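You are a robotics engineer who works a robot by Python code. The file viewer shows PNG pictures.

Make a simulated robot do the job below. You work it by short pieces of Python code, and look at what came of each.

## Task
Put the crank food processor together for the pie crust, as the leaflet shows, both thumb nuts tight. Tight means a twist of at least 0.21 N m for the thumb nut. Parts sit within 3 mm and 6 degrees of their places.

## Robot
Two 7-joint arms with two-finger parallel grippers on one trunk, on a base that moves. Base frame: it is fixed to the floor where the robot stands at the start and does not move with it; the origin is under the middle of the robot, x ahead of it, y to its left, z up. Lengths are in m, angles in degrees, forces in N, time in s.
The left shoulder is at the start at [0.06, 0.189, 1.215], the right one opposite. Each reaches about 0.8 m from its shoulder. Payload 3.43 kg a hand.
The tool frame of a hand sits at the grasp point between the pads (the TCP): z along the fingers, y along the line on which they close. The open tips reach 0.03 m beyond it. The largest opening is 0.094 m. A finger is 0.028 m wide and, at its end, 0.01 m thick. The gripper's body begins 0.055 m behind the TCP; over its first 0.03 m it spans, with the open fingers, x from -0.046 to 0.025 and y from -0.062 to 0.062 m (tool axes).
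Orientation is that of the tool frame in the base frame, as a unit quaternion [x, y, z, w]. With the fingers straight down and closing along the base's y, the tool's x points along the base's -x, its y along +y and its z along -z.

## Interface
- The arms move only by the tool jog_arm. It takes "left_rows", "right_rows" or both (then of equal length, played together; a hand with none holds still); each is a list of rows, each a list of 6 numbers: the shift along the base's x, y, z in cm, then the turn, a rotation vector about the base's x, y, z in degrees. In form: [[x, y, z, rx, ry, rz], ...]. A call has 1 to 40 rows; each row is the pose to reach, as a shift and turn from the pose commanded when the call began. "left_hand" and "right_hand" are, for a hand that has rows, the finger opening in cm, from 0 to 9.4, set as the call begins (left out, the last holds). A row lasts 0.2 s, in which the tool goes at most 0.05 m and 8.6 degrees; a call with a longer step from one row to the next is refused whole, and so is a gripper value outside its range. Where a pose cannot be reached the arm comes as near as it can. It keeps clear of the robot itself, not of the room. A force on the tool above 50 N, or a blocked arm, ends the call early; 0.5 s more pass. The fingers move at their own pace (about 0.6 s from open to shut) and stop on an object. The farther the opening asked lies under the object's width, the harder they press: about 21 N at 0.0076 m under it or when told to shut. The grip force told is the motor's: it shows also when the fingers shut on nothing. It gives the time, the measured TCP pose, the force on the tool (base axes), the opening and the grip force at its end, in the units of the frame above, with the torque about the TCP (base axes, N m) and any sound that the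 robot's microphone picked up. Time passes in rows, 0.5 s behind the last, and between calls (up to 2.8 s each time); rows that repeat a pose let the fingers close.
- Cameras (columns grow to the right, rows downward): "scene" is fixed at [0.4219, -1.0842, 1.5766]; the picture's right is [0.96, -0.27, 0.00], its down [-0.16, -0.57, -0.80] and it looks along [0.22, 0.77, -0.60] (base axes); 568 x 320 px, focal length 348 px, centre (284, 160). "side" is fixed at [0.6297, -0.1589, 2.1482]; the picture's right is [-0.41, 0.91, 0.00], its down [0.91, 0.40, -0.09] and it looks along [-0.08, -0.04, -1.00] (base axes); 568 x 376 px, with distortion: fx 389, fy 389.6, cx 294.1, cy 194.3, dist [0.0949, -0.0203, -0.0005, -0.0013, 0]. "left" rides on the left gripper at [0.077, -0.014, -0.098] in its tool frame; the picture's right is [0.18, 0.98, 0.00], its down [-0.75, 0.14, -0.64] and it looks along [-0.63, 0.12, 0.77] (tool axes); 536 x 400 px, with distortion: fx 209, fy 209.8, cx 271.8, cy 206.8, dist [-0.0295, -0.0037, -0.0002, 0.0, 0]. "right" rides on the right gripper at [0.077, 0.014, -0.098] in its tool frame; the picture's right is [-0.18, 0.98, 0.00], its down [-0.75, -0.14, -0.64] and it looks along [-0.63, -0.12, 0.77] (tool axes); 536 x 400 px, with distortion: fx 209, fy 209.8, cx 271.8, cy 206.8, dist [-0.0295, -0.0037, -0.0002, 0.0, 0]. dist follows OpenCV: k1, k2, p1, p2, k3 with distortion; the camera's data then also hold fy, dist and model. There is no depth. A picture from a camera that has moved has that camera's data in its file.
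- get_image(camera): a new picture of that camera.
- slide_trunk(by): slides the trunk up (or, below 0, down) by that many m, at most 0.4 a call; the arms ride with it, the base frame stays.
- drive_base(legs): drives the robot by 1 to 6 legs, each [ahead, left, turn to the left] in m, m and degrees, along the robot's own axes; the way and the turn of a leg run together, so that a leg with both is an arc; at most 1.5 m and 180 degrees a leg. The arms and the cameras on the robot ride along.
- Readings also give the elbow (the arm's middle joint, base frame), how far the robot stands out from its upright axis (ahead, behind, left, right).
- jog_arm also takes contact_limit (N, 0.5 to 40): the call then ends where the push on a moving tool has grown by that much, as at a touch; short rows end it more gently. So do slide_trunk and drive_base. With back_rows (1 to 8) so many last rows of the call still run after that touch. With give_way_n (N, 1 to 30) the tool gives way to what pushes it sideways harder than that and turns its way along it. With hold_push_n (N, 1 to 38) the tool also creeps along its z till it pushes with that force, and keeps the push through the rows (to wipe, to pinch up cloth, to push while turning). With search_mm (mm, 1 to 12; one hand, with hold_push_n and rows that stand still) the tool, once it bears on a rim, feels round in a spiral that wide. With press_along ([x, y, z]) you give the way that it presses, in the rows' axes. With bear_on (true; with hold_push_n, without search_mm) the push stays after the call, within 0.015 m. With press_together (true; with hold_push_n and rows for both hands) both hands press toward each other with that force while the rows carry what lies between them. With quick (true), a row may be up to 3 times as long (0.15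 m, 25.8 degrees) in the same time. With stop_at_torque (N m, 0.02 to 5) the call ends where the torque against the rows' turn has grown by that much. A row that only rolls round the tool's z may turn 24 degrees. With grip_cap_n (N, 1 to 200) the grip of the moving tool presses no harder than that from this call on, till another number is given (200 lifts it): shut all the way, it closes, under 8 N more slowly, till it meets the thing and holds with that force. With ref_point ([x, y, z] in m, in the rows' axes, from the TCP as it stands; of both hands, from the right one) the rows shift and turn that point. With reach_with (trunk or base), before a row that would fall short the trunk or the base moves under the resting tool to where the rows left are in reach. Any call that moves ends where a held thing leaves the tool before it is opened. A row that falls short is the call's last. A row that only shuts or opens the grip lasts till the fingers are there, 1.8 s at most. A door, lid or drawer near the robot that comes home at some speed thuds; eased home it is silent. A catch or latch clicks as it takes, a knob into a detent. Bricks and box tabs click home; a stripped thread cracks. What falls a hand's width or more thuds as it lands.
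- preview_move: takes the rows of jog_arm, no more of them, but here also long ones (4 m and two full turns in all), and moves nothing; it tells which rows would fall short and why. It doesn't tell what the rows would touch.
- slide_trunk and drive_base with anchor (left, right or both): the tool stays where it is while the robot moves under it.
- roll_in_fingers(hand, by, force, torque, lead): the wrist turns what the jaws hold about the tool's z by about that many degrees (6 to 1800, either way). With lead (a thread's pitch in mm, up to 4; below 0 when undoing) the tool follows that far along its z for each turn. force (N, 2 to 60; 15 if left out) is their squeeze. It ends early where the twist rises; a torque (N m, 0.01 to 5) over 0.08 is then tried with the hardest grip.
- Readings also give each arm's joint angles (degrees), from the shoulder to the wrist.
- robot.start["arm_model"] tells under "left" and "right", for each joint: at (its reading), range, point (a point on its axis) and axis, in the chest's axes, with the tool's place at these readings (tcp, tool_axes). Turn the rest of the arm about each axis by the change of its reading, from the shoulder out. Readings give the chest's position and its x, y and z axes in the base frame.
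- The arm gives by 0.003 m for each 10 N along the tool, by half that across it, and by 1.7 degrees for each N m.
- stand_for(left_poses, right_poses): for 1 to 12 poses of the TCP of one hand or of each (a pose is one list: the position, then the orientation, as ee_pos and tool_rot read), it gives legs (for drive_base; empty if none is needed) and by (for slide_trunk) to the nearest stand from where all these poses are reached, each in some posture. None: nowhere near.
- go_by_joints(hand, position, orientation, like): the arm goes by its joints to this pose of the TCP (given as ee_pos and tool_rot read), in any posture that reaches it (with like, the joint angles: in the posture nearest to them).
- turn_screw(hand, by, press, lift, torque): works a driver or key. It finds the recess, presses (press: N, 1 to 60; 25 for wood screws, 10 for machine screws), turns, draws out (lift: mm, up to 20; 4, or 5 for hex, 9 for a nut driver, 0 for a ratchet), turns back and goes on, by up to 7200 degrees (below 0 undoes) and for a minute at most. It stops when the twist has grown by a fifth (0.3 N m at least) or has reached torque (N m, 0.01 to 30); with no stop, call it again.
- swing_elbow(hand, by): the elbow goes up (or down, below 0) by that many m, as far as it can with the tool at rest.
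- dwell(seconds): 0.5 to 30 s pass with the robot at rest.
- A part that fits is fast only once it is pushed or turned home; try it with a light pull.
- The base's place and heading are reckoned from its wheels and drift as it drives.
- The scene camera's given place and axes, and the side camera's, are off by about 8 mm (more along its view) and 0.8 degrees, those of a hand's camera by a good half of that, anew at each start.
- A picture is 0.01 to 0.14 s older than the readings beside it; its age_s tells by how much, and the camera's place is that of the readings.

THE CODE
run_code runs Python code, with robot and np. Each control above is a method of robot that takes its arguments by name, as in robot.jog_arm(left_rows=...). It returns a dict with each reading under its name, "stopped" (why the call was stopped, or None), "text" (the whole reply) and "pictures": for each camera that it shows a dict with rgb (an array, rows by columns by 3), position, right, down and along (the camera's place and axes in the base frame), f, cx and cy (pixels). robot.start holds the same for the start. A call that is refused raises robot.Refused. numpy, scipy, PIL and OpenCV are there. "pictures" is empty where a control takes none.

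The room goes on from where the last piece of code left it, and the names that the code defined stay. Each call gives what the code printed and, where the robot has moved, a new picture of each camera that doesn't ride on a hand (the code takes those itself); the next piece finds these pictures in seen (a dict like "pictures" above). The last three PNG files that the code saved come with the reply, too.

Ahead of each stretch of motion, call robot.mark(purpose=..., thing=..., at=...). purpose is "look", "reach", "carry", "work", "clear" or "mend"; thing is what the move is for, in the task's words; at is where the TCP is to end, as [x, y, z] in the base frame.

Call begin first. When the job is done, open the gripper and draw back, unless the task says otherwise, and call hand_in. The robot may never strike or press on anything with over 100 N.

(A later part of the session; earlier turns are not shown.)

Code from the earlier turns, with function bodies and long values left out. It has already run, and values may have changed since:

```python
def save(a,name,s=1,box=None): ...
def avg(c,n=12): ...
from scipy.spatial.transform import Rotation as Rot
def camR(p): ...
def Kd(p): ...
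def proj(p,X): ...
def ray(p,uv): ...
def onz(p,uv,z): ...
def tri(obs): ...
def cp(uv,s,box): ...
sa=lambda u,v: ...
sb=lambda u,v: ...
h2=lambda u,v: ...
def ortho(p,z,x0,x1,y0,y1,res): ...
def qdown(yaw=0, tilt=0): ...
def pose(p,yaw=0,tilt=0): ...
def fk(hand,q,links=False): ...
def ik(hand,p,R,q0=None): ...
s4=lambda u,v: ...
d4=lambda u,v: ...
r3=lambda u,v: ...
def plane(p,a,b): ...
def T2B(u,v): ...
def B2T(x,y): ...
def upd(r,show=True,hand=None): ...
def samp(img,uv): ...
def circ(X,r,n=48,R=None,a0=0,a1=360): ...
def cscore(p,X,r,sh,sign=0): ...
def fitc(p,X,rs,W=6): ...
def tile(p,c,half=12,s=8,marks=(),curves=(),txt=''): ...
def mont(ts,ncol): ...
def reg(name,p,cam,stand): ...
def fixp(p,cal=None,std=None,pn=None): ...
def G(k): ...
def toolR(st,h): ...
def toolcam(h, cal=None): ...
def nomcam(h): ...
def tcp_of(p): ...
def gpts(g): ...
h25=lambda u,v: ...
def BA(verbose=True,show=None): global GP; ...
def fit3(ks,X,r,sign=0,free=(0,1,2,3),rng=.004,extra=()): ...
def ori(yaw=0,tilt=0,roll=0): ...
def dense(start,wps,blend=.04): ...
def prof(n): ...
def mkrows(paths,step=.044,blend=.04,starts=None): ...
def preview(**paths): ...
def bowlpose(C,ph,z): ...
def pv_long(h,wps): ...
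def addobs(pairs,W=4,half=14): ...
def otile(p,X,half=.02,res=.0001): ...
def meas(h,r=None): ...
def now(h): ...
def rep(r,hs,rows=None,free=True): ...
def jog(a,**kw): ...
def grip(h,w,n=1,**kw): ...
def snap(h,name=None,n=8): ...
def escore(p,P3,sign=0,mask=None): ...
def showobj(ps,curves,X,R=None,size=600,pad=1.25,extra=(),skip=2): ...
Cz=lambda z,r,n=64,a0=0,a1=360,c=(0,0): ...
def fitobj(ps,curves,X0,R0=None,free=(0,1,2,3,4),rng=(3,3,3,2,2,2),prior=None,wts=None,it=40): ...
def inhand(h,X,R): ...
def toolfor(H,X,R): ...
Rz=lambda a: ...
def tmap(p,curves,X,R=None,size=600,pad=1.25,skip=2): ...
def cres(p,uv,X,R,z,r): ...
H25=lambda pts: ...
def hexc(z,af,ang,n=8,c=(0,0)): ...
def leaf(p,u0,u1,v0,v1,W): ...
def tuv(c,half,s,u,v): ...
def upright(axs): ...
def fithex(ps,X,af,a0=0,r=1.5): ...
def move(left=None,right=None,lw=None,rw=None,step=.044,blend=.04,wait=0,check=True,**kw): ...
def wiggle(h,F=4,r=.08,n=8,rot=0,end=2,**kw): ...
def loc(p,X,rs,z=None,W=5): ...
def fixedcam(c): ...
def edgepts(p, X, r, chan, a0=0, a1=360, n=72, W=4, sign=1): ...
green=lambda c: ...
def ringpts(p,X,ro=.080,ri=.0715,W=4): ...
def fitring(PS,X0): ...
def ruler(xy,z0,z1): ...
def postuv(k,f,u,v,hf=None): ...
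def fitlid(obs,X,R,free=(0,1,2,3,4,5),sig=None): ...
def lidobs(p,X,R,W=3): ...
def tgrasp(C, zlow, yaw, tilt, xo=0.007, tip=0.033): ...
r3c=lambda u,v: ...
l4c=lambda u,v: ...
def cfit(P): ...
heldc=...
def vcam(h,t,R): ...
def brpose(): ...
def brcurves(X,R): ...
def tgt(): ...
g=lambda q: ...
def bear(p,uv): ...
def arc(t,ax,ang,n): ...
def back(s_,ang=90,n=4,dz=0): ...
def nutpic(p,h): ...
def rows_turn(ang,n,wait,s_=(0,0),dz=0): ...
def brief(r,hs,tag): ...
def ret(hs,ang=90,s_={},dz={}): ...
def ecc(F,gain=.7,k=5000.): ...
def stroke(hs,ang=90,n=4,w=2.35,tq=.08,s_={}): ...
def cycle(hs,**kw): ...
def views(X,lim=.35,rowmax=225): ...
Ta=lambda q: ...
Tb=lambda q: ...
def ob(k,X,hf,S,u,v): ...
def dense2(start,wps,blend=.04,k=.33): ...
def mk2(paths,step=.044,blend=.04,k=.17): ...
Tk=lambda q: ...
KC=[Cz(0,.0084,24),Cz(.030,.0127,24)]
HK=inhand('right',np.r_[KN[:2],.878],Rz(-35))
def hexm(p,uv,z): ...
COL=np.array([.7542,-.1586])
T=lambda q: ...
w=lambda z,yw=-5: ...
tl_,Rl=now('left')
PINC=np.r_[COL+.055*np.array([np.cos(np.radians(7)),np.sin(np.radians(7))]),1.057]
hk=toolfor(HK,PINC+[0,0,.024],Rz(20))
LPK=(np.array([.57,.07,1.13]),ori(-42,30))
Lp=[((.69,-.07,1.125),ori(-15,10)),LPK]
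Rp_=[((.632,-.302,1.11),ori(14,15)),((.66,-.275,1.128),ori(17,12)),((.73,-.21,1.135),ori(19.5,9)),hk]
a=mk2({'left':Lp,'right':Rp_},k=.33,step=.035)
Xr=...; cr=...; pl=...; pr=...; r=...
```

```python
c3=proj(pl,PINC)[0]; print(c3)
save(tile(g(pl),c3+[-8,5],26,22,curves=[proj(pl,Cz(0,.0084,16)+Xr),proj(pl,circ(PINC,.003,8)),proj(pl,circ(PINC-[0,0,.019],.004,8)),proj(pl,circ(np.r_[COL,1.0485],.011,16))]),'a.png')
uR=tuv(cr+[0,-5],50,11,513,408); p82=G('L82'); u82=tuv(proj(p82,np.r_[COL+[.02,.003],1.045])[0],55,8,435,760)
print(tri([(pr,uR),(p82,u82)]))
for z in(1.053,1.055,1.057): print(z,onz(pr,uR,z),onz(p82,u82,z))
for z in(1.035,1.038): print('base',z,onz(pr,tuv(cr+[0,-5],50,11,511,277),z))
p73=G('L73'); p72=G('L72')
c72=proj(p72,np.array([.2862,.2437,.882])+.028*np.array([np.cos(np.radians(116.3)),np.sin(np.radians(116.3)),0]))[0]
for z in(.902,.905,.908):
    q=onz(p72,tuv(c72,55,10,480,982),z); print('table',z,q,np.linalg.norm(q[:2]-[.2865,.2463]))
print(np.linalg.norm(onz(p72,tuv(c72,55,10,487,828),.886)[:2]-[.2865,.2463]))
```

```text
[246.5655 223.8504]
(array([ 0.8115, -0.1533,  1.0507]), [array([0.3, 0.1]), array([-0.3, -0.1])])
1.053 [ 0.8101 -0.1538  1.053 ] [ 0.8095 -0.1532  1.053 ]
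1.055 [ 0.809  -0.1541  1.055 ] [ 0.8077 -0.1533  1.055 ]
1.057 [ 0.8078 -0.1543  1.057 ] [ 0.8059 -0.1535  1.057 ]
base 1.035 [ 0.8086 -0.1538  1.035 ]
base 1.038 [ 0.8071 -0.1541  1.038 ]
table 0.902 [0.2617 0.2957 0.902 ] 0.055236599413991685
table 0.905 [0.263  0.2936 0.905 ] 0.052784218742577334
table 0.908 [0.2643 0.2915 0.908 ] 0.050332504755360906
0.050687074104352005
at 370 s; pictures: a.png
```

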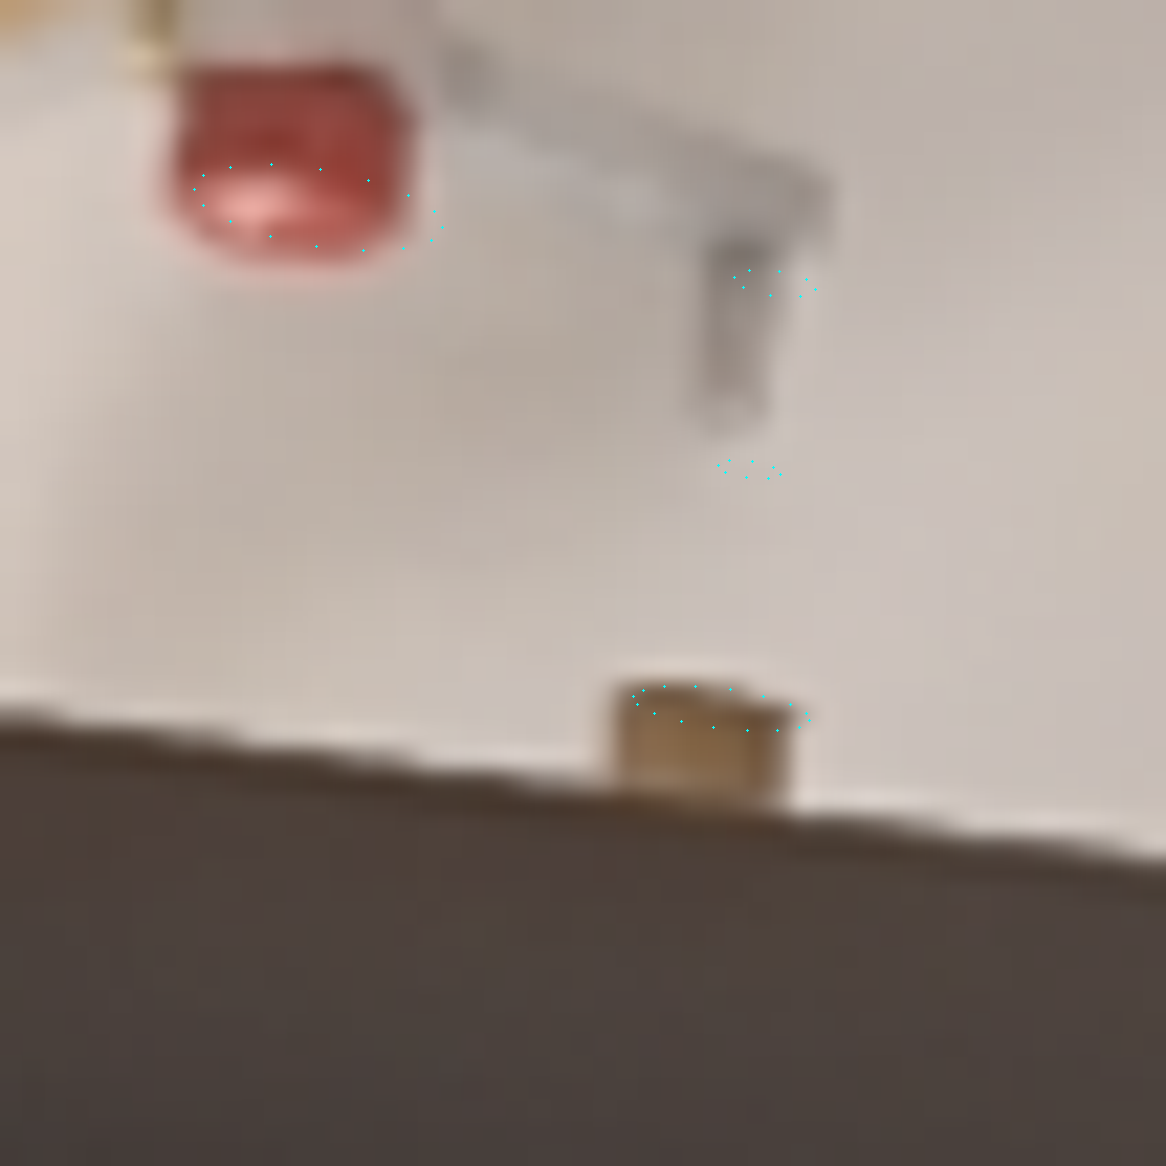

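```python
Rk=Rot.from_rotvec(np.array([-np.sin(.11),np.cos(.11),0])*1.5,degrees=True)*Rz(20)
Pt=np.r_[Xr[:2]+[.0014,-.0023],1.0527]; dn=Rk.apply([0,0,1])
w=lambda h_:toolfor(HK,Pt+dn*h_,Rk)
move(right=[w(.014),w(.004)],step=.016,blend=.008)
r=move(right=[w(-.019)],step=.003,contact_limit=4)
print(heldc('right',HK))
pl=snap('left','L84'); pr=snap('right','R73')
save(mont([tile(g(pl),c3+[-8,-3],26,14),tile(g(pr),cr,45,8)],2),'b.png')
```

```text
right tcp [ 0.8101 -0.1538  1.1057] inn [-1.9  0.6 -0.3] rd-cam [-0.2  2.6  0.2] yaw 20.1 z [ 0.107  0.041 -0.993] F [0.7, 0.0, 0.3] T [-0.02, -0.06, 0.0] w 0.0245 g 21.3 q [-13.1, 67.3, -2.5, 66.0, -0.4, 42.5, 3.5]
right tcp [ 0.8109 -0.154   1.083 ] inn [1.4 0.2 0.6] rd-cam [0.6 1.  0.9] yaw 20.1 z [ 0.108  0.043 -0.993] F [1.3, 1.0, 3.2] T [0.02, 0.04, -0.03] w 0.0245 g 21.0 q [-13.0, 70.2, -2.1, 63.8, -0.3, 41.3, 3.4]
[ 0.8105 -0.1537  1.0339]
at 373 s; pictures: scene, side, b.png
```

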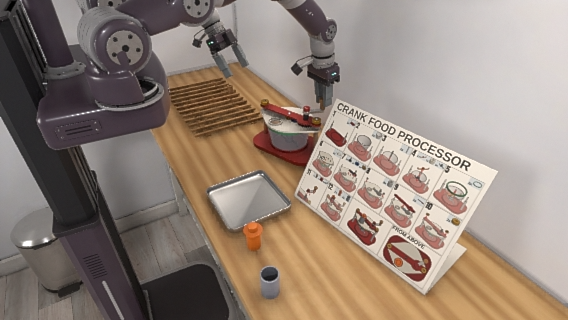

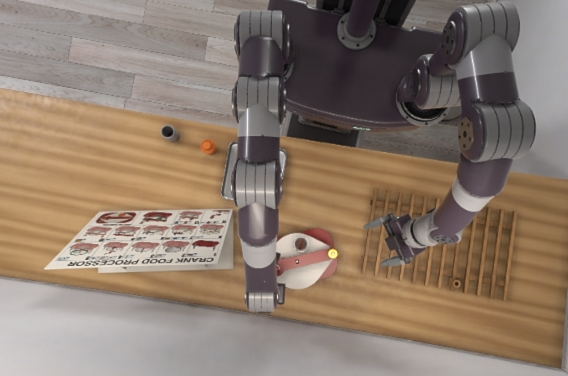

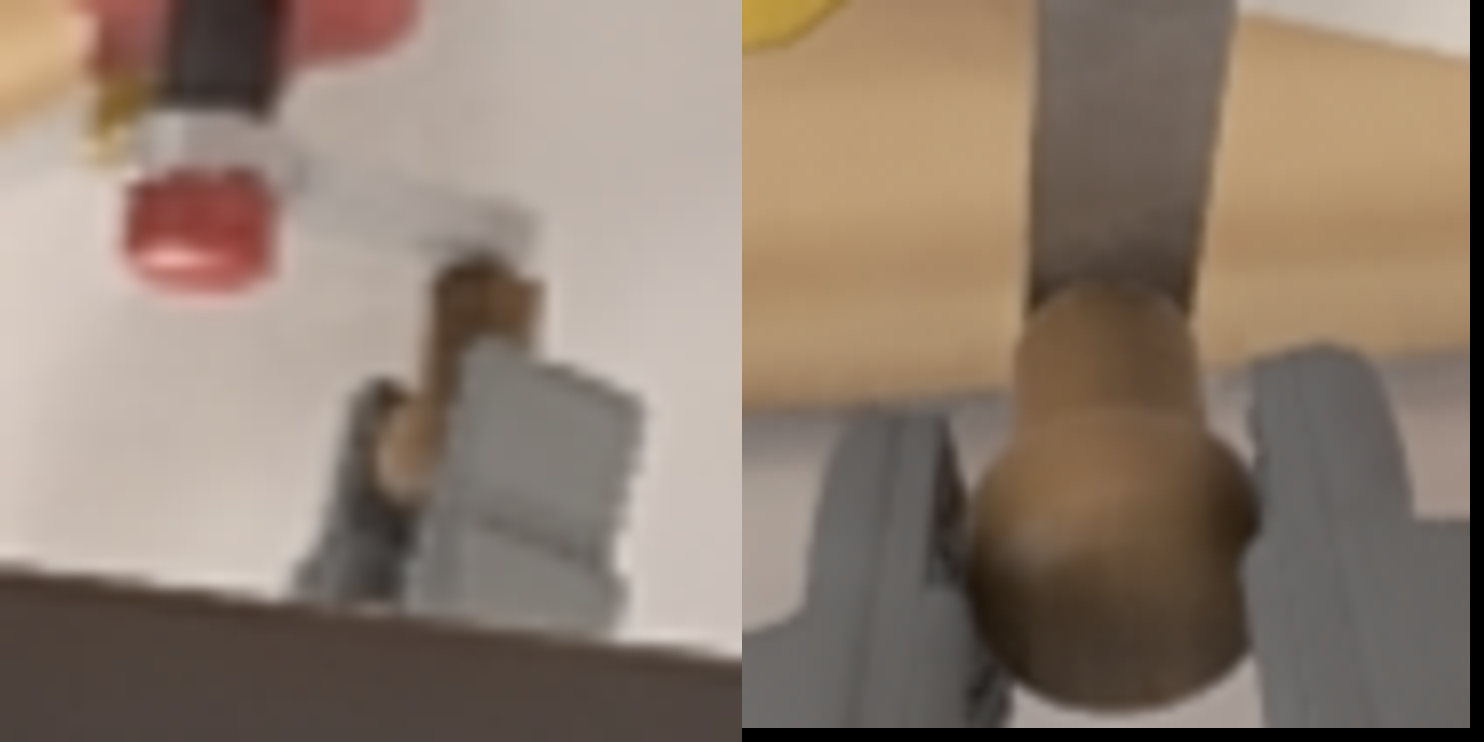

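```python
robot.mark(purpose='work',thing='knob',at=[.811,-.154,1.081])
r=jog({'right_rows':[[0.]*6]*6},hold_push_n=13,press_along=[0,0,-1])
print(heldc('right',HK))
pl=snap('left','L85'); pr=snap('right','R74')
save(mont([tile(g(pl),c3+[-8,-3],26,14),tile(g(pr),cr,45,8)],2),'b.png')
```

```text
right tcp [ 0.8126 -0.1534  1.0749] inn None rd-cam [0.1 0.8 1. ] yaw 19.6 z [ 0.11   0.045 -0.993] F [1.85, 0.9, 5.34] T [0.11, 0.01, -0.03] w 0.0245 g 21.2 q [-12.9, 71.6, -1.9, 62.8, -0.3, 40.5, 3.9]
{'heard': 'pop, snap'}
[ 0.8123 -0.1529  1.0258]
at 375 s; pictures: scene, side, b.png
```

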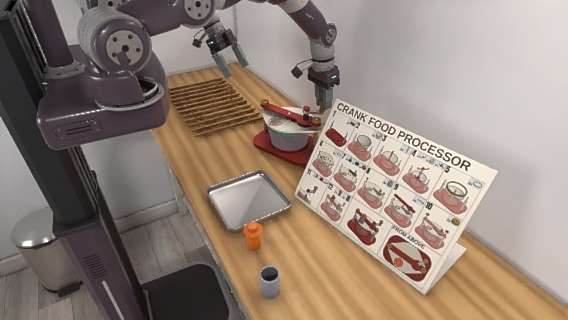

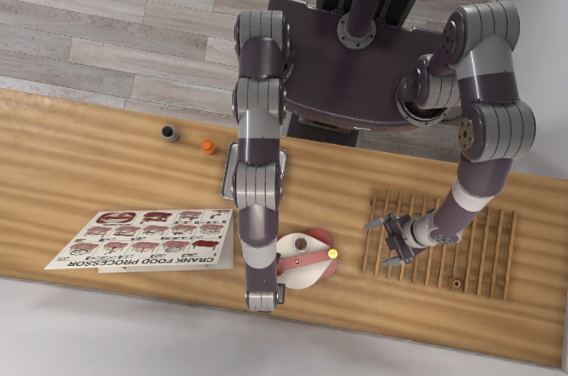

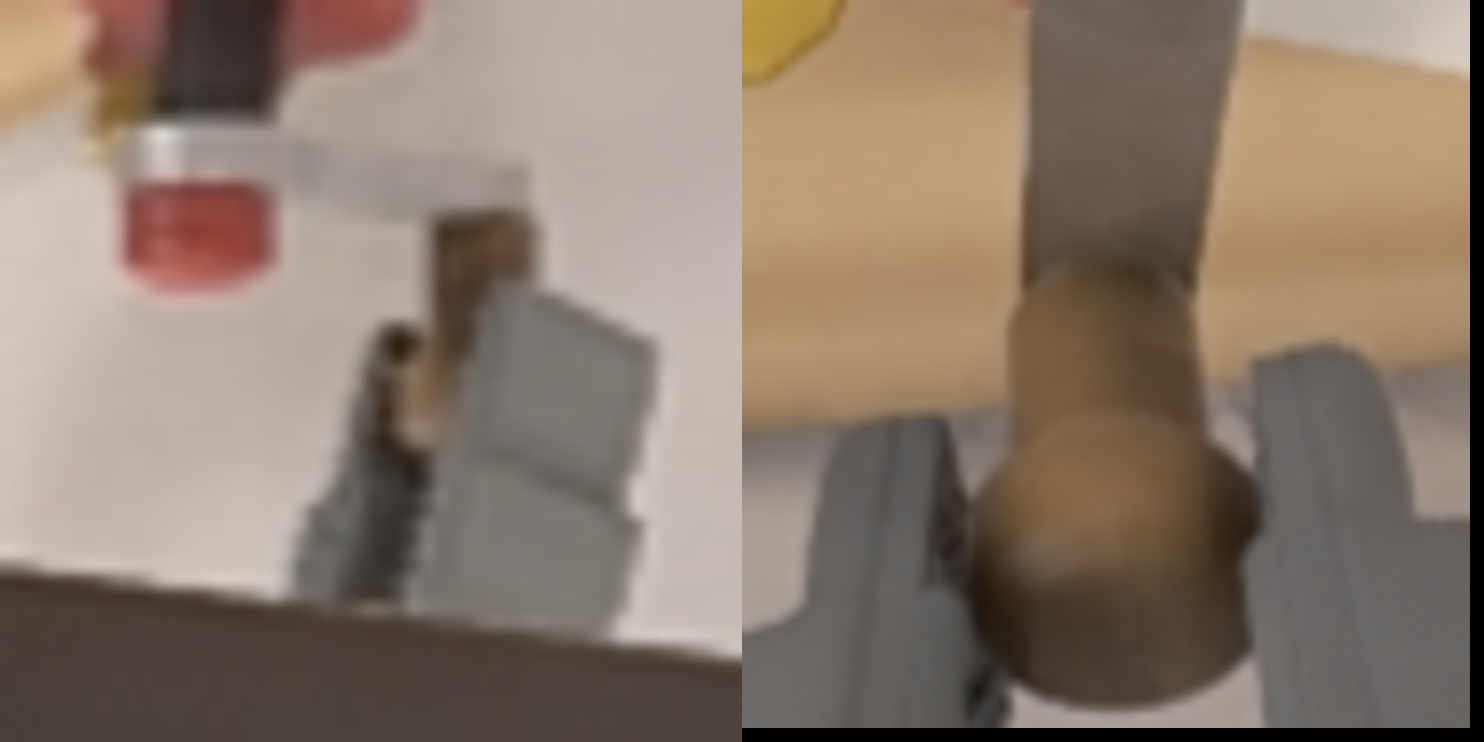

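```python
print(r['right_ft_force'],r['right_mean force'])
tr_,Rr=now('right')
robot.mark(purpose='mend',thing='crank and knob',at=[.810,-.154,1.086])
r=move(right=[(tr_+[-.002,-.0003,.012],Rr)],step=.004)
print(heldc('right',HK))
pl=snap('left','L86'); pr=snap('right','R75')
save(mont([tile(g(G(k)),c3+[-8,-3],22,15,txt=k) for k in('L83','L84','L85','L86')],2),'a.png'); save(tile(g(pr),cr,45,8),'b.png')
```

```text
[2.8, 2.2, 8.0] [1.85, 0.9, 5.34]
right tcp [ 0.8083 -0.1548  1.0825] inn [-2.3 -1.1 -4.4] rd-cam [-0.4  2.   0.9] yaw 19.6 z [ 0.109  0.042 -0.993] F [0.3, -0.8, -0.2] T [0.0, -0.08, 0.03] w 0.0245 g 21.3 q [-13.0, 69.4, -1.3, 65.0, -0.5, 40.1, 4.0]
[ 0.808  -0.1544  1.0335]
at 378 s; pictures: scene, side, a.png, b.png
```

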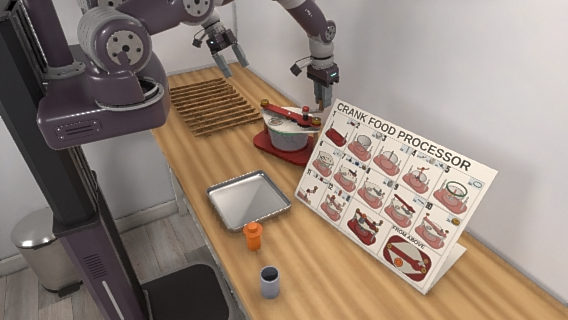

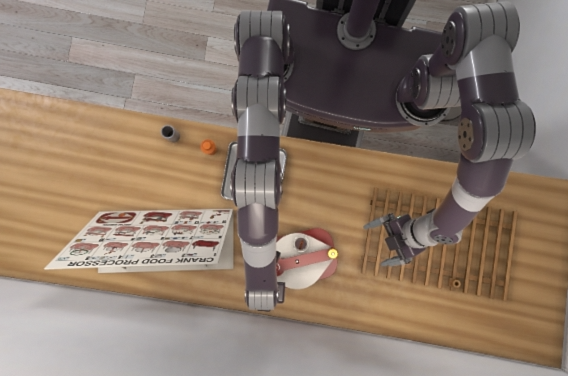

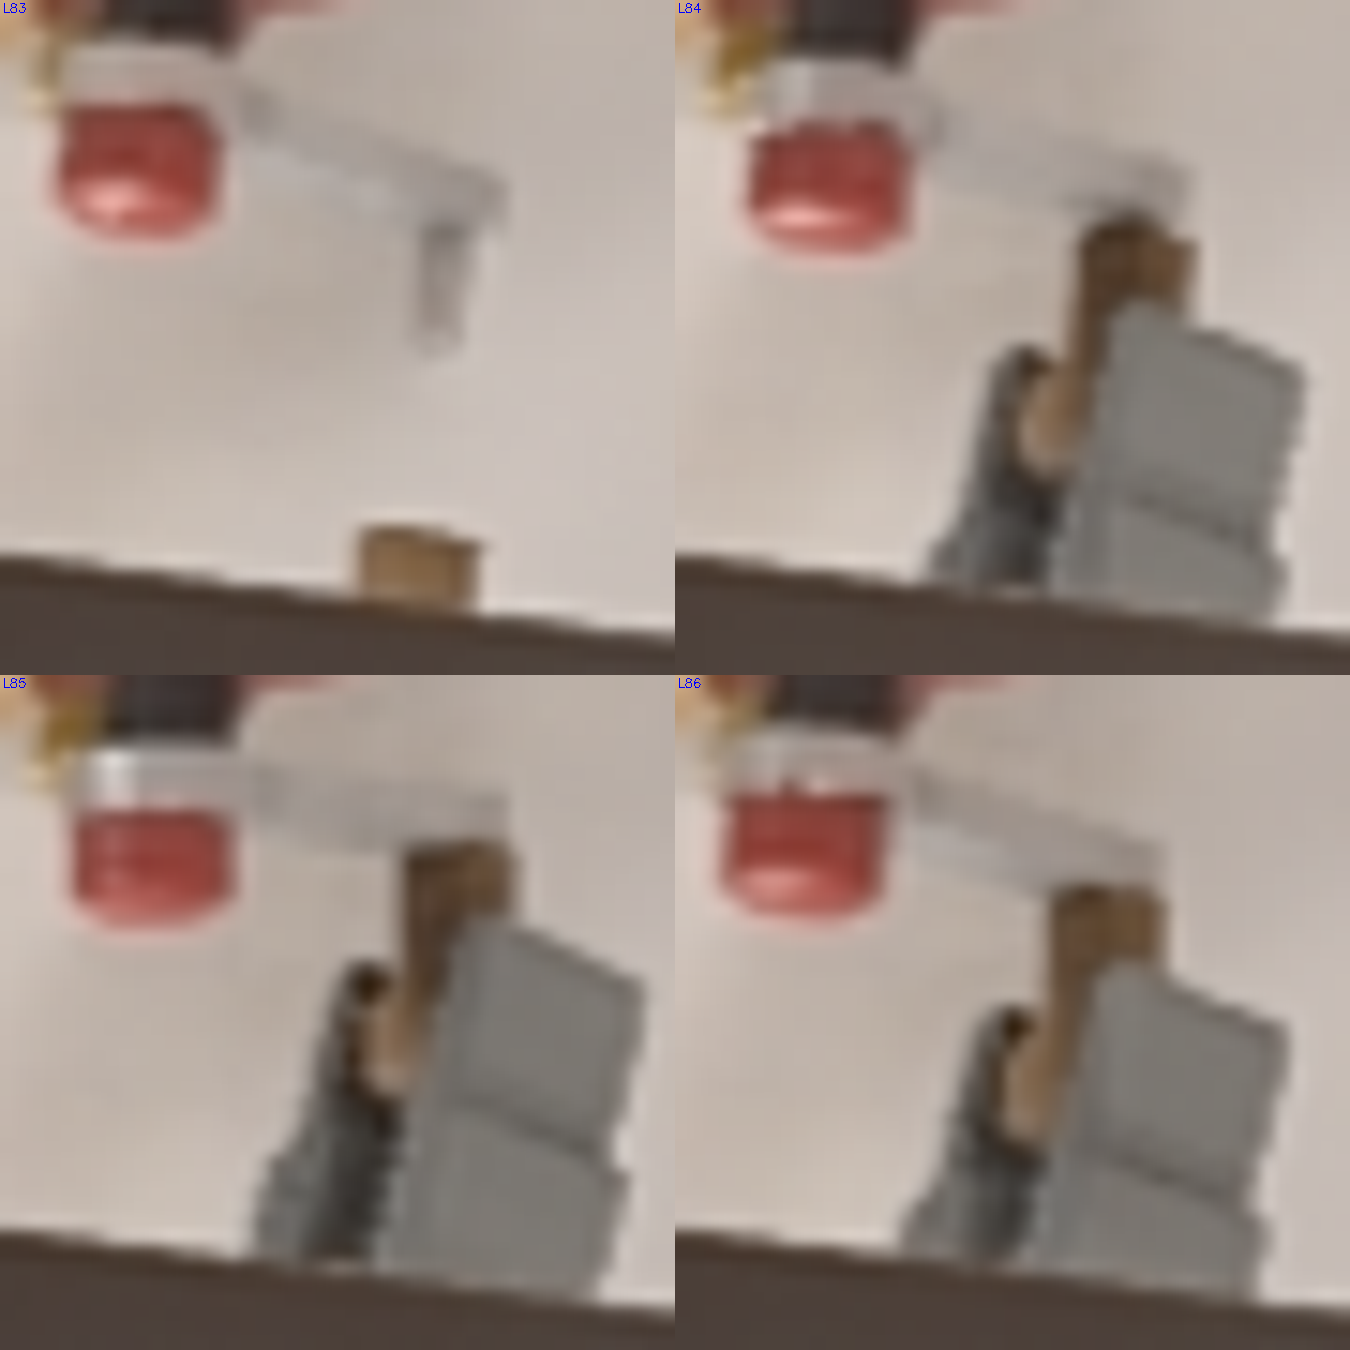

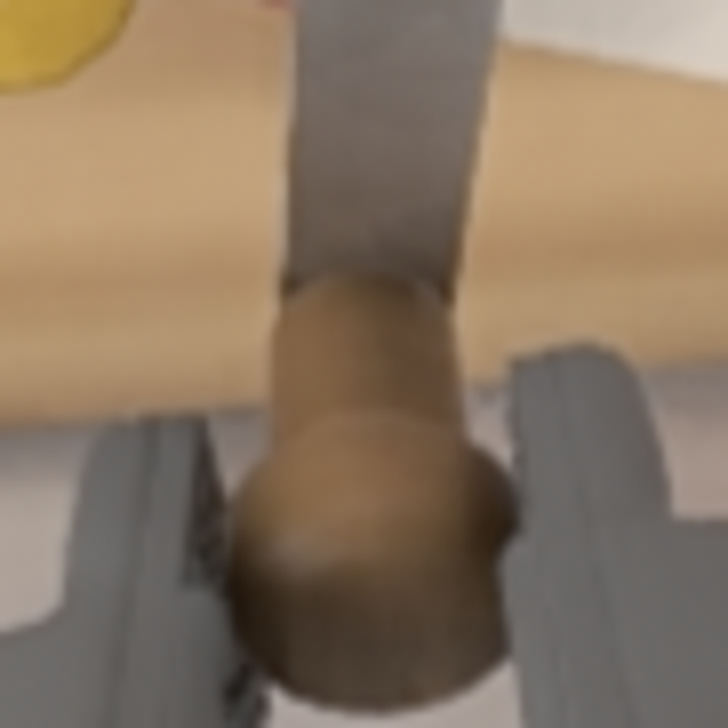

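```python
tr_,Rr=now('right')
r=move(right=[(tr_+[-.0008,0,.011],Rr)],step=.002,contact_limit=2.5)
print(heldc('right',HK),r['right_ft_force'])
pl=snap('left','L87'); pr=snap('right','R76')
save(mont([tile(g(G(k)),c3+[-8,-3],22,15,txt=k) for k in('L86','L87')],2),'a.png'); save(tile(g(pr),cr,45,8),'b.png')
```

```text
right tcp [ 0.8081 -0.1551  1.0933] inn [ 1.6 -0.7 -0.5] rd-cam [-0.4  0.6  1. ] yaw 19.6 z [ 0.109  0.042 -0.993] F [0.1, -0.2, -0.2] T [0.01, -0.04, -0.02] w 0.0244 g 21.2 q [-13.0, 67.9, -1.4, 65.9, -0.4, 40.8, 4.0]
[ 0.8078 -0.1547  1.0443] [0.1, -0.2, -0.2]
at 382 s; pictures: scene, side, a.png, b.png
```

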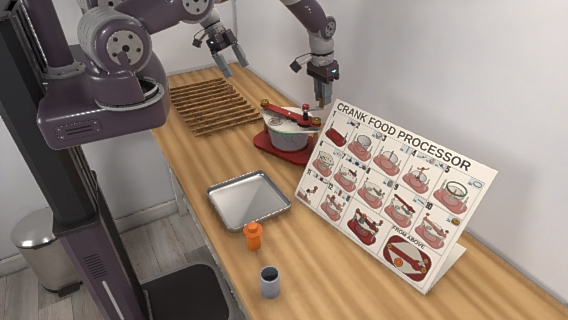

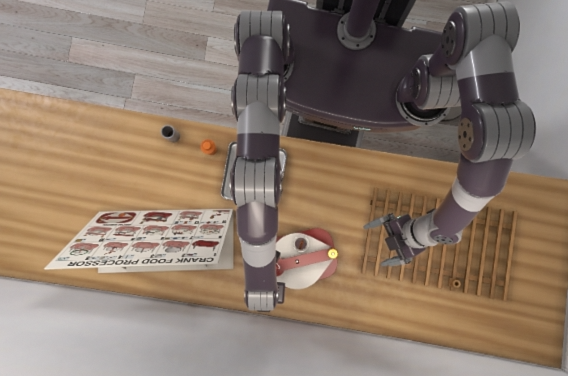

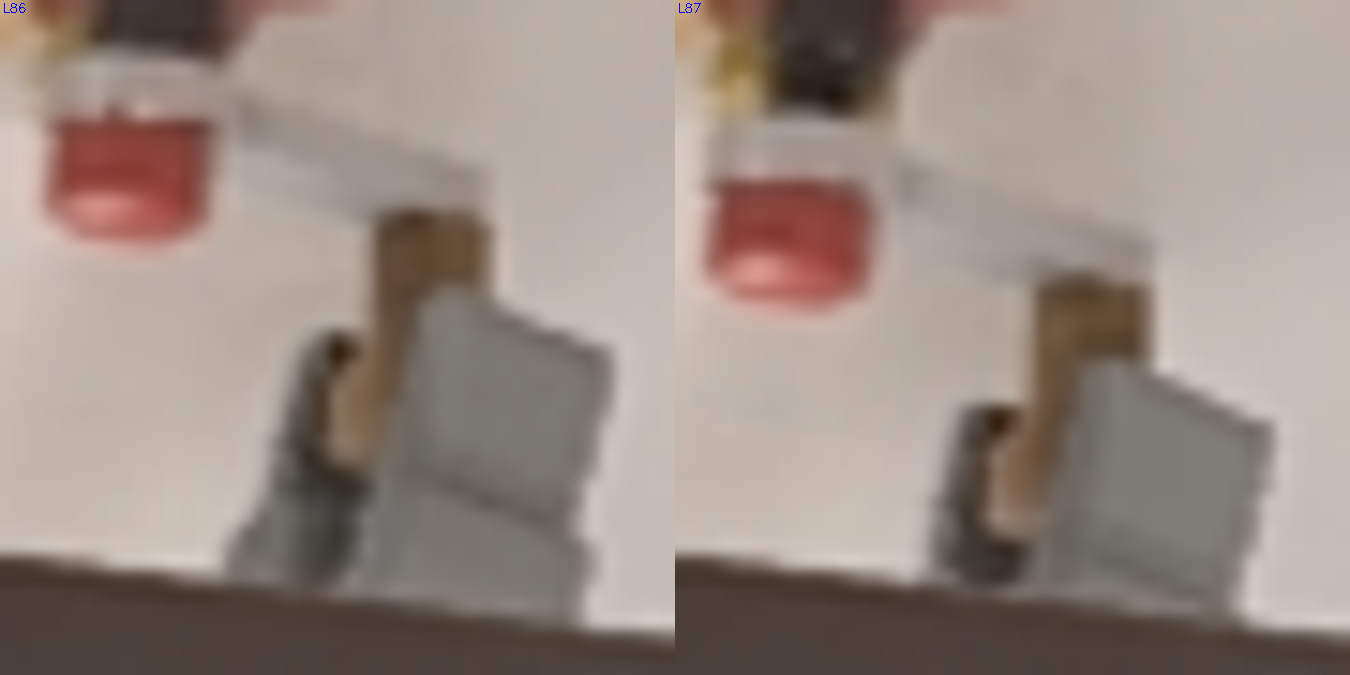

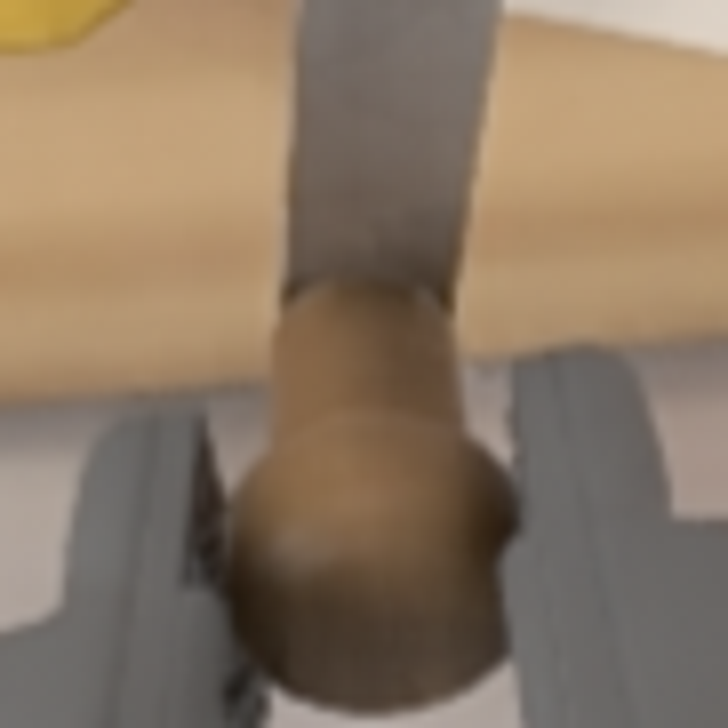

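```python
tr_,Rr=now('right')
robot.mark(purpose='mend',thing='crank',at=[.8087,-.155,1.0815])
r=move(right=[(tr_+[.0006,0,-.0125],Rr)],step=.002,contact_limit=2)
print(heldc('right',HK),r['right_ft_force'])
pl=snap('left','L88'); pr=snap('right','R77')
save(mont([tile(g(G(k)),c3+[-8,-3],22,15,txt=k) for k in('L83','L88')],2),'a.png'); save(pr,'b.png',2)
```

```text
right tcp [ 0.8092 -0.154   1.0824] inn None rd-cam [0.6 1.6 0.3] yaw 19.6 z [ 0.107  0.041 -0.993] F [1.9, -0.4, 0.6] T [-0.01, 0.0, 0.01] w 0.0244 g 20.9 q [-13.1, 69.6, -1.3, 64.5, -0.5, 40.5, 4.1]
STOPPED: stopped in row 9 (right hand): the force on the tool changed by as much as was asked; the commanded pose now lies on the row's line, as far along as the tool got
[ 0.8088 -0.1537  1.0333] [1.9, -0.4, 0.6]
at 385 s; pictures: scene, side, a.png, b.png
```

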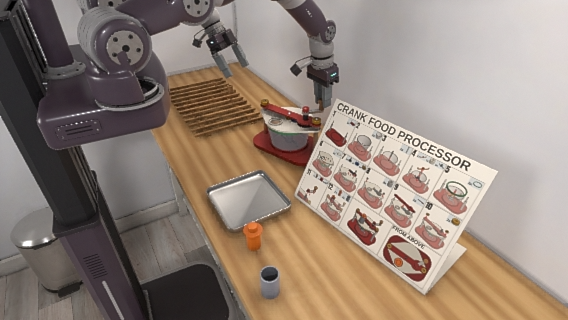

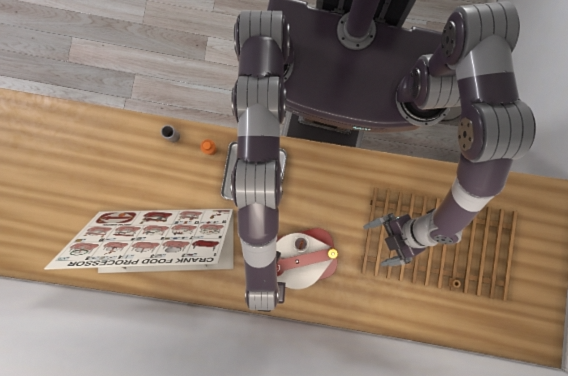

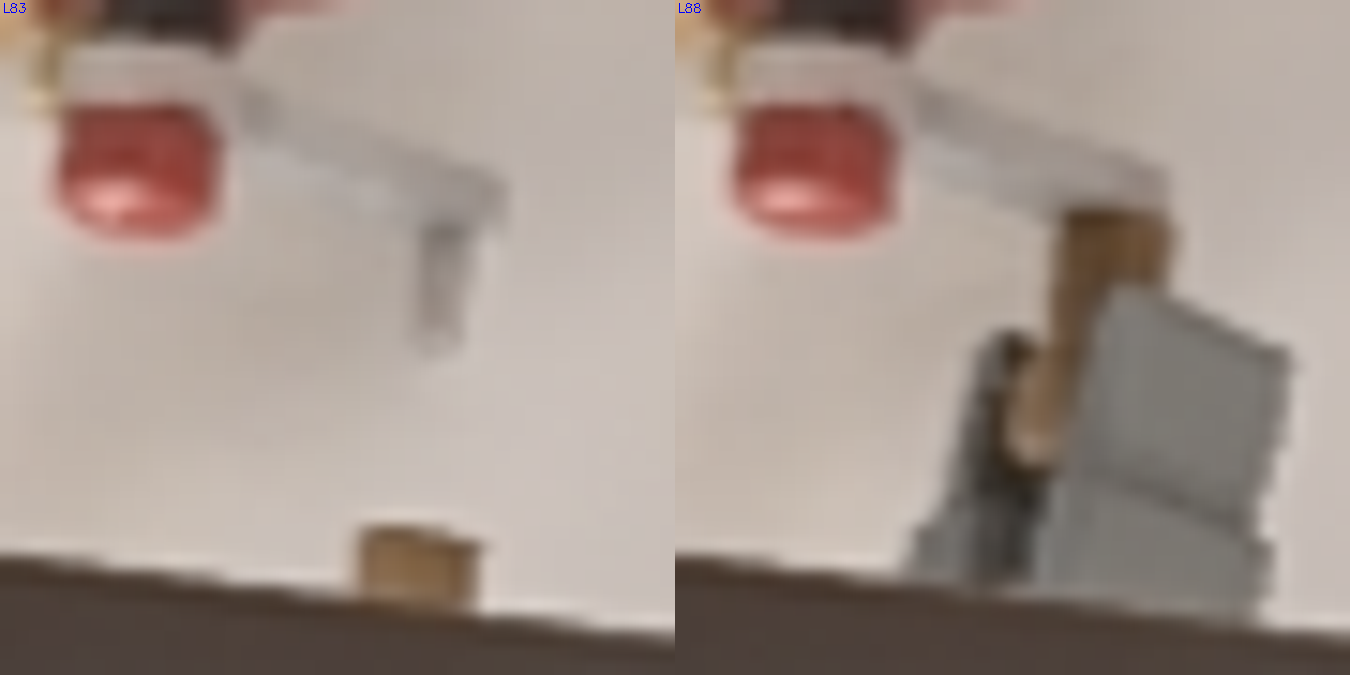

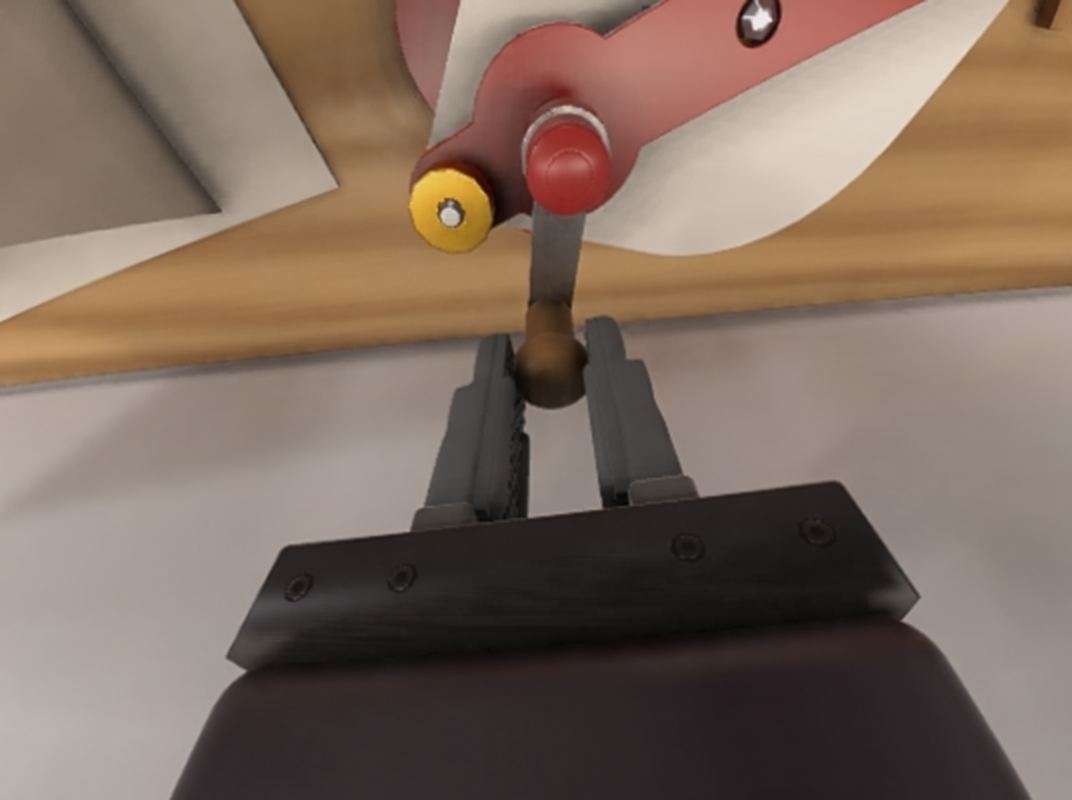

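```python
cq=loc(pr,np.r_[onz(pr,np.array([568,169])/2,1.049)],[(.011,1)],W=2); print(cq,onz(pr,np.array([568,169])/2,1.049))
cq=onz(pr,np.array([568,169])/2,1.049)
tr_,Rr=now('right'); tp=np.r_[cq[:2],1.049+.033+.008]
robot.mark(purpose='mend',thing='red cap',at=[float(cq[0]),float(cq[1]),1.081])
move(right=[(tr_+[-.012,-.002,.008],Rr),(tp,ori(15,0))],rw=3.8,wait=1,step=.025,blend=.01)
pr=snap('right','R78'); save(tile(g(pr),proj(pr,cq)[0],50,8,curves=[proj(pr,circ(cq,.011,24))]),'a.png')
pl=snap('left','L89'); save(tile(g(pl),c3+[-8,-3],26,15),'b.png')
```

```text
[ 0.7507 -0.1582  1.049 ] [ 0.7529 -0.1588  1.049 ]
right tcp [ 0.7529 -0.159   1.0903] inn [ 0.1 -0.6  0.8] rd-cam [2.2 1.6 0.2] yaw 15.0 z [ 0.001  0.002 -1.   ] F [-0.2, 0.5, 0.6] T [-0.01, -0.02, 0.01] w 0.0386 g 0.1 q [-14.9, 61.5, 2.3, 75.3, 0.2, 40.6, 9.9]
at 386 s; pictures: scene, side, a.png, b.png
```

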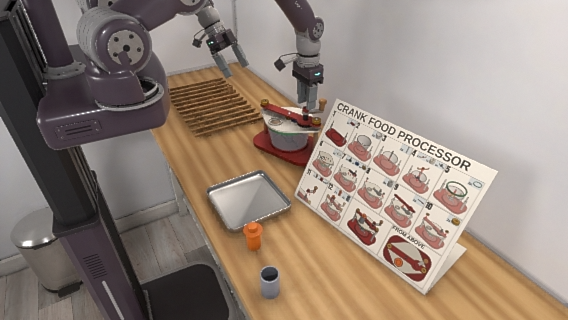

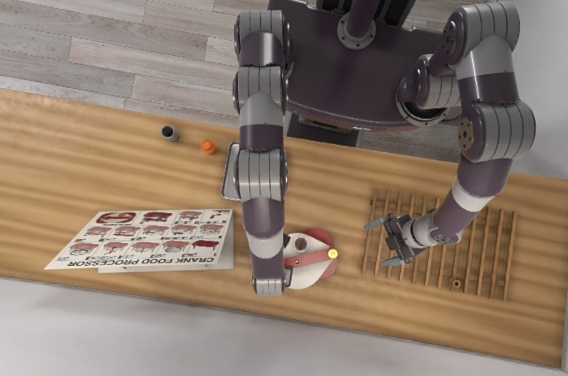

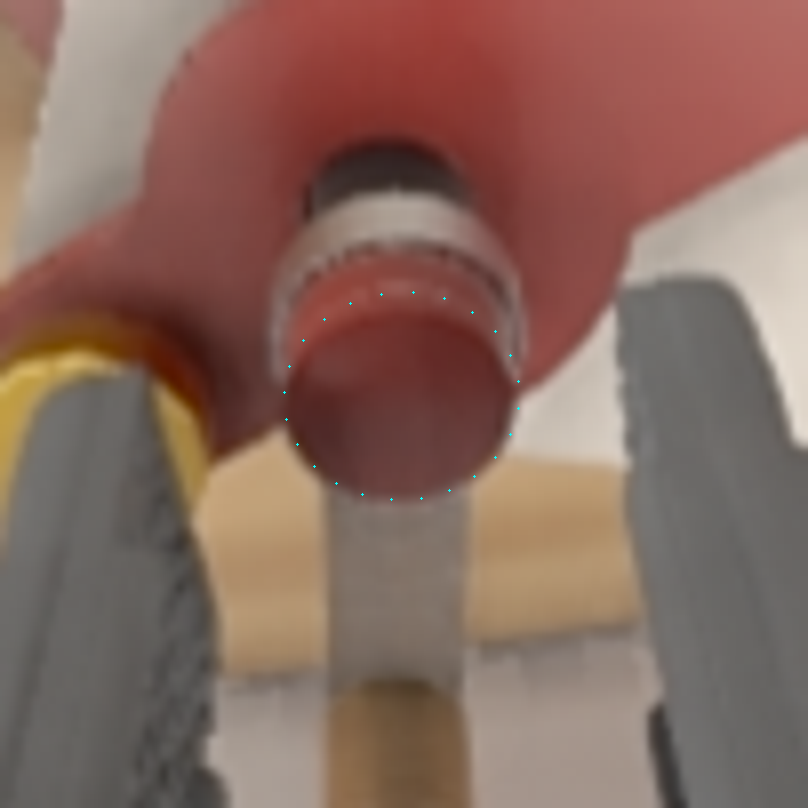

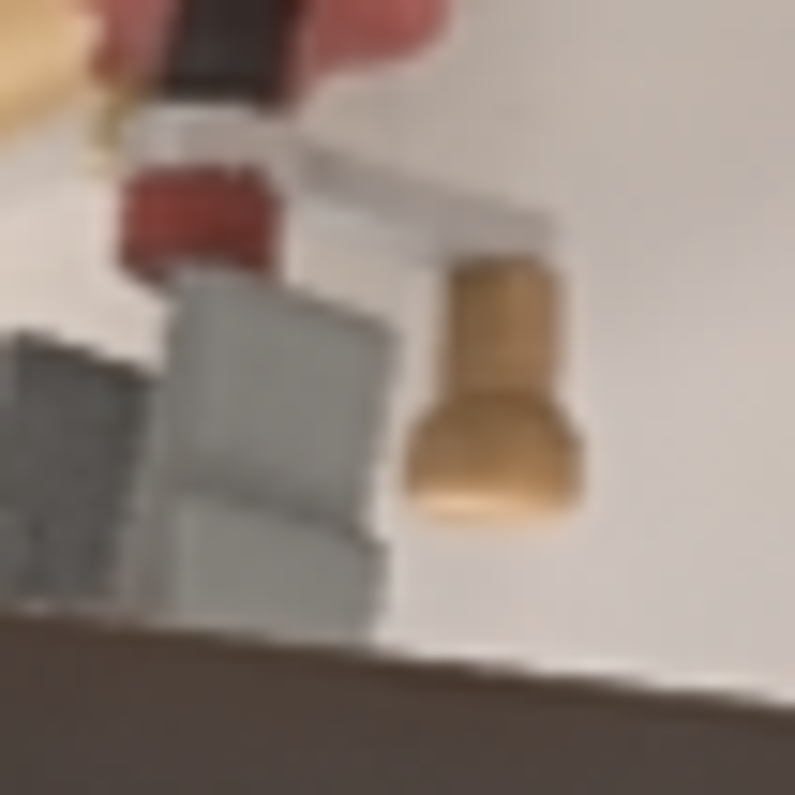

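```python
r=jog({'right_rows':[[.05,0,0,0,0,0]]*10,'right_hand':0},hold_push_n=14,press_along=[0,0,-1]); print(r['right_ft_force'])
pl=snap('left','L90'); save(tile(g(pl),c3+[-8,-3],26,15),'b.png')
```

```text
right tcp [ 0.7534 -0.1592  1.085 ] inn None rd-cam [-0.5  0.8 -0.5] yaw 15.1 z [ 0.002  0.003 -1.   ] F [-1.52, -1.64, 12.48] T [-0.08, 0.11, 0.01] w 0.0 g 16.6 q [-14.8, 62.8, 2.3, 74.1, 0.2, 40.6, 9.9]
{'heard': 'snap'}
[-1.4, -2.3, 16.2]
at 389 s; pictures: scene, side, b.png
```

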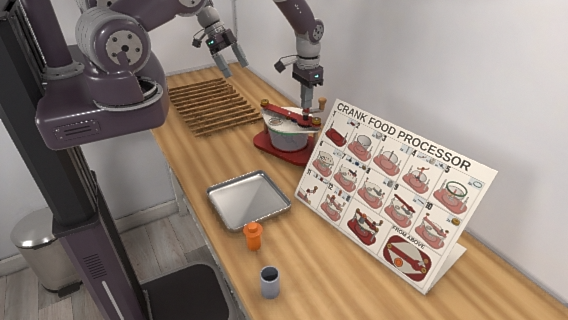

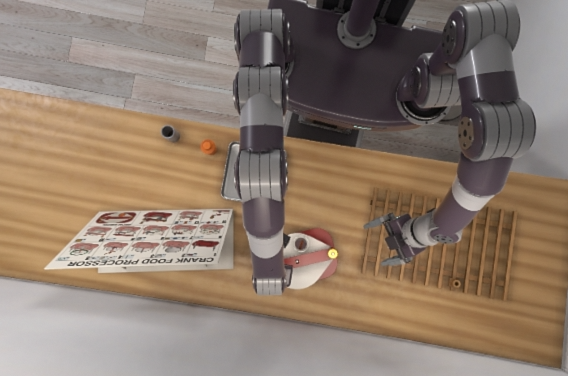

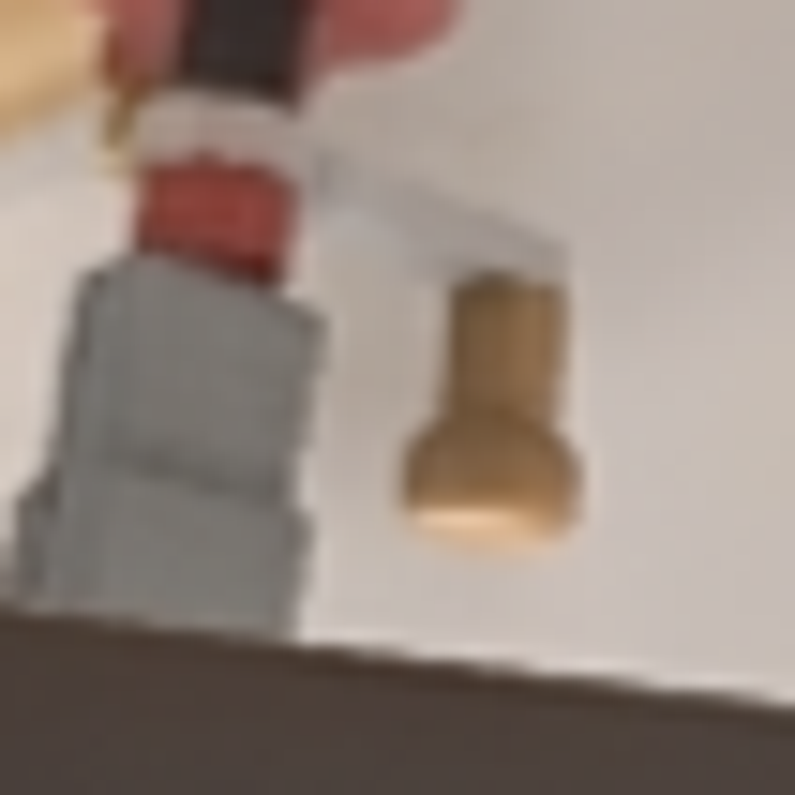

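```python
tr_,Rr=now('right'); TB=np.array([.5134,-.64,.937])
robot.mark(purpose='clear',thing='red cap',at=[float(x) for x in tr_+[-.005,0,.03]])
move(right=[(tr_+[-.004,0,.034],Rr)],step=.025)
pl=snap('left','L91'); pr=snap('right','R79')
save(mont([tile(g(pl),c3+[-8,-3],26,14),tile(g(pr),proj(pr,np.r_[COL,1.03])[0],45,8)],2),'a.png')
Rp_=[((.65,-.25,1.11),ori(5,0)),((.555,-.44,1.07),ori(-15,0)),((TB[0],TB[1]+.02,1.025),ori(-30,0)),((TB[0],TB[1],1.0),ori(-30,0))]
robot.mark(purpose='reach',thing='feed tube',at=[float(TB[0]),float(TB[1]),.945])
move(right=Rp_,rw=6.0)
pr=snap('right','R80'); cr=proj(pr,TB-[0,0,.025])[0]; print(cr)
TC=[Cz(0,.0205,36),Cz(.059,.0205,36),Cz(.059,.0175,36)]
save(tile(g(pr),cr,65,8,curves=[proj(pr,q+np.r_[TB[:2],.878]) for q in TC]),'b.png'); save(pr,'c.png',2)
```

```text
right tcp [ 0.7486 -0.1599  1.1132] inn [-0.8 -0.7 -5.7] rd-cam [1.6 1.5 1.3] yaw 15.1 z [ 0.002  0.004 -1.   ] F [-0.1, -0.2, 0.3] T [-0.01, -0.01, -0.04] w 0.0 g 16.4 q [-15.0, 58.2, 2.3, 77.1, 0.2, 42.1, 10.1]
right tcp [ 0.5138 -0.6398  0.9993] inn [ 1.1  0.5 -1.7] rd-cam [ 0.   0.9 -0.7] yaw -30.0 z [-0.001  0.    -1.   ] F [0.0, 1.0, 0.4] T [-0.04, 0.0, 0.0] w 0.0604 g 0.0 q [61.0, 50.7, 24.5, 100.2, -1.1, 4.7, -19.6]
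[274.1249 146.0712]
at 394 s; pictures: scene, side, a.png, b.png, c.png
```

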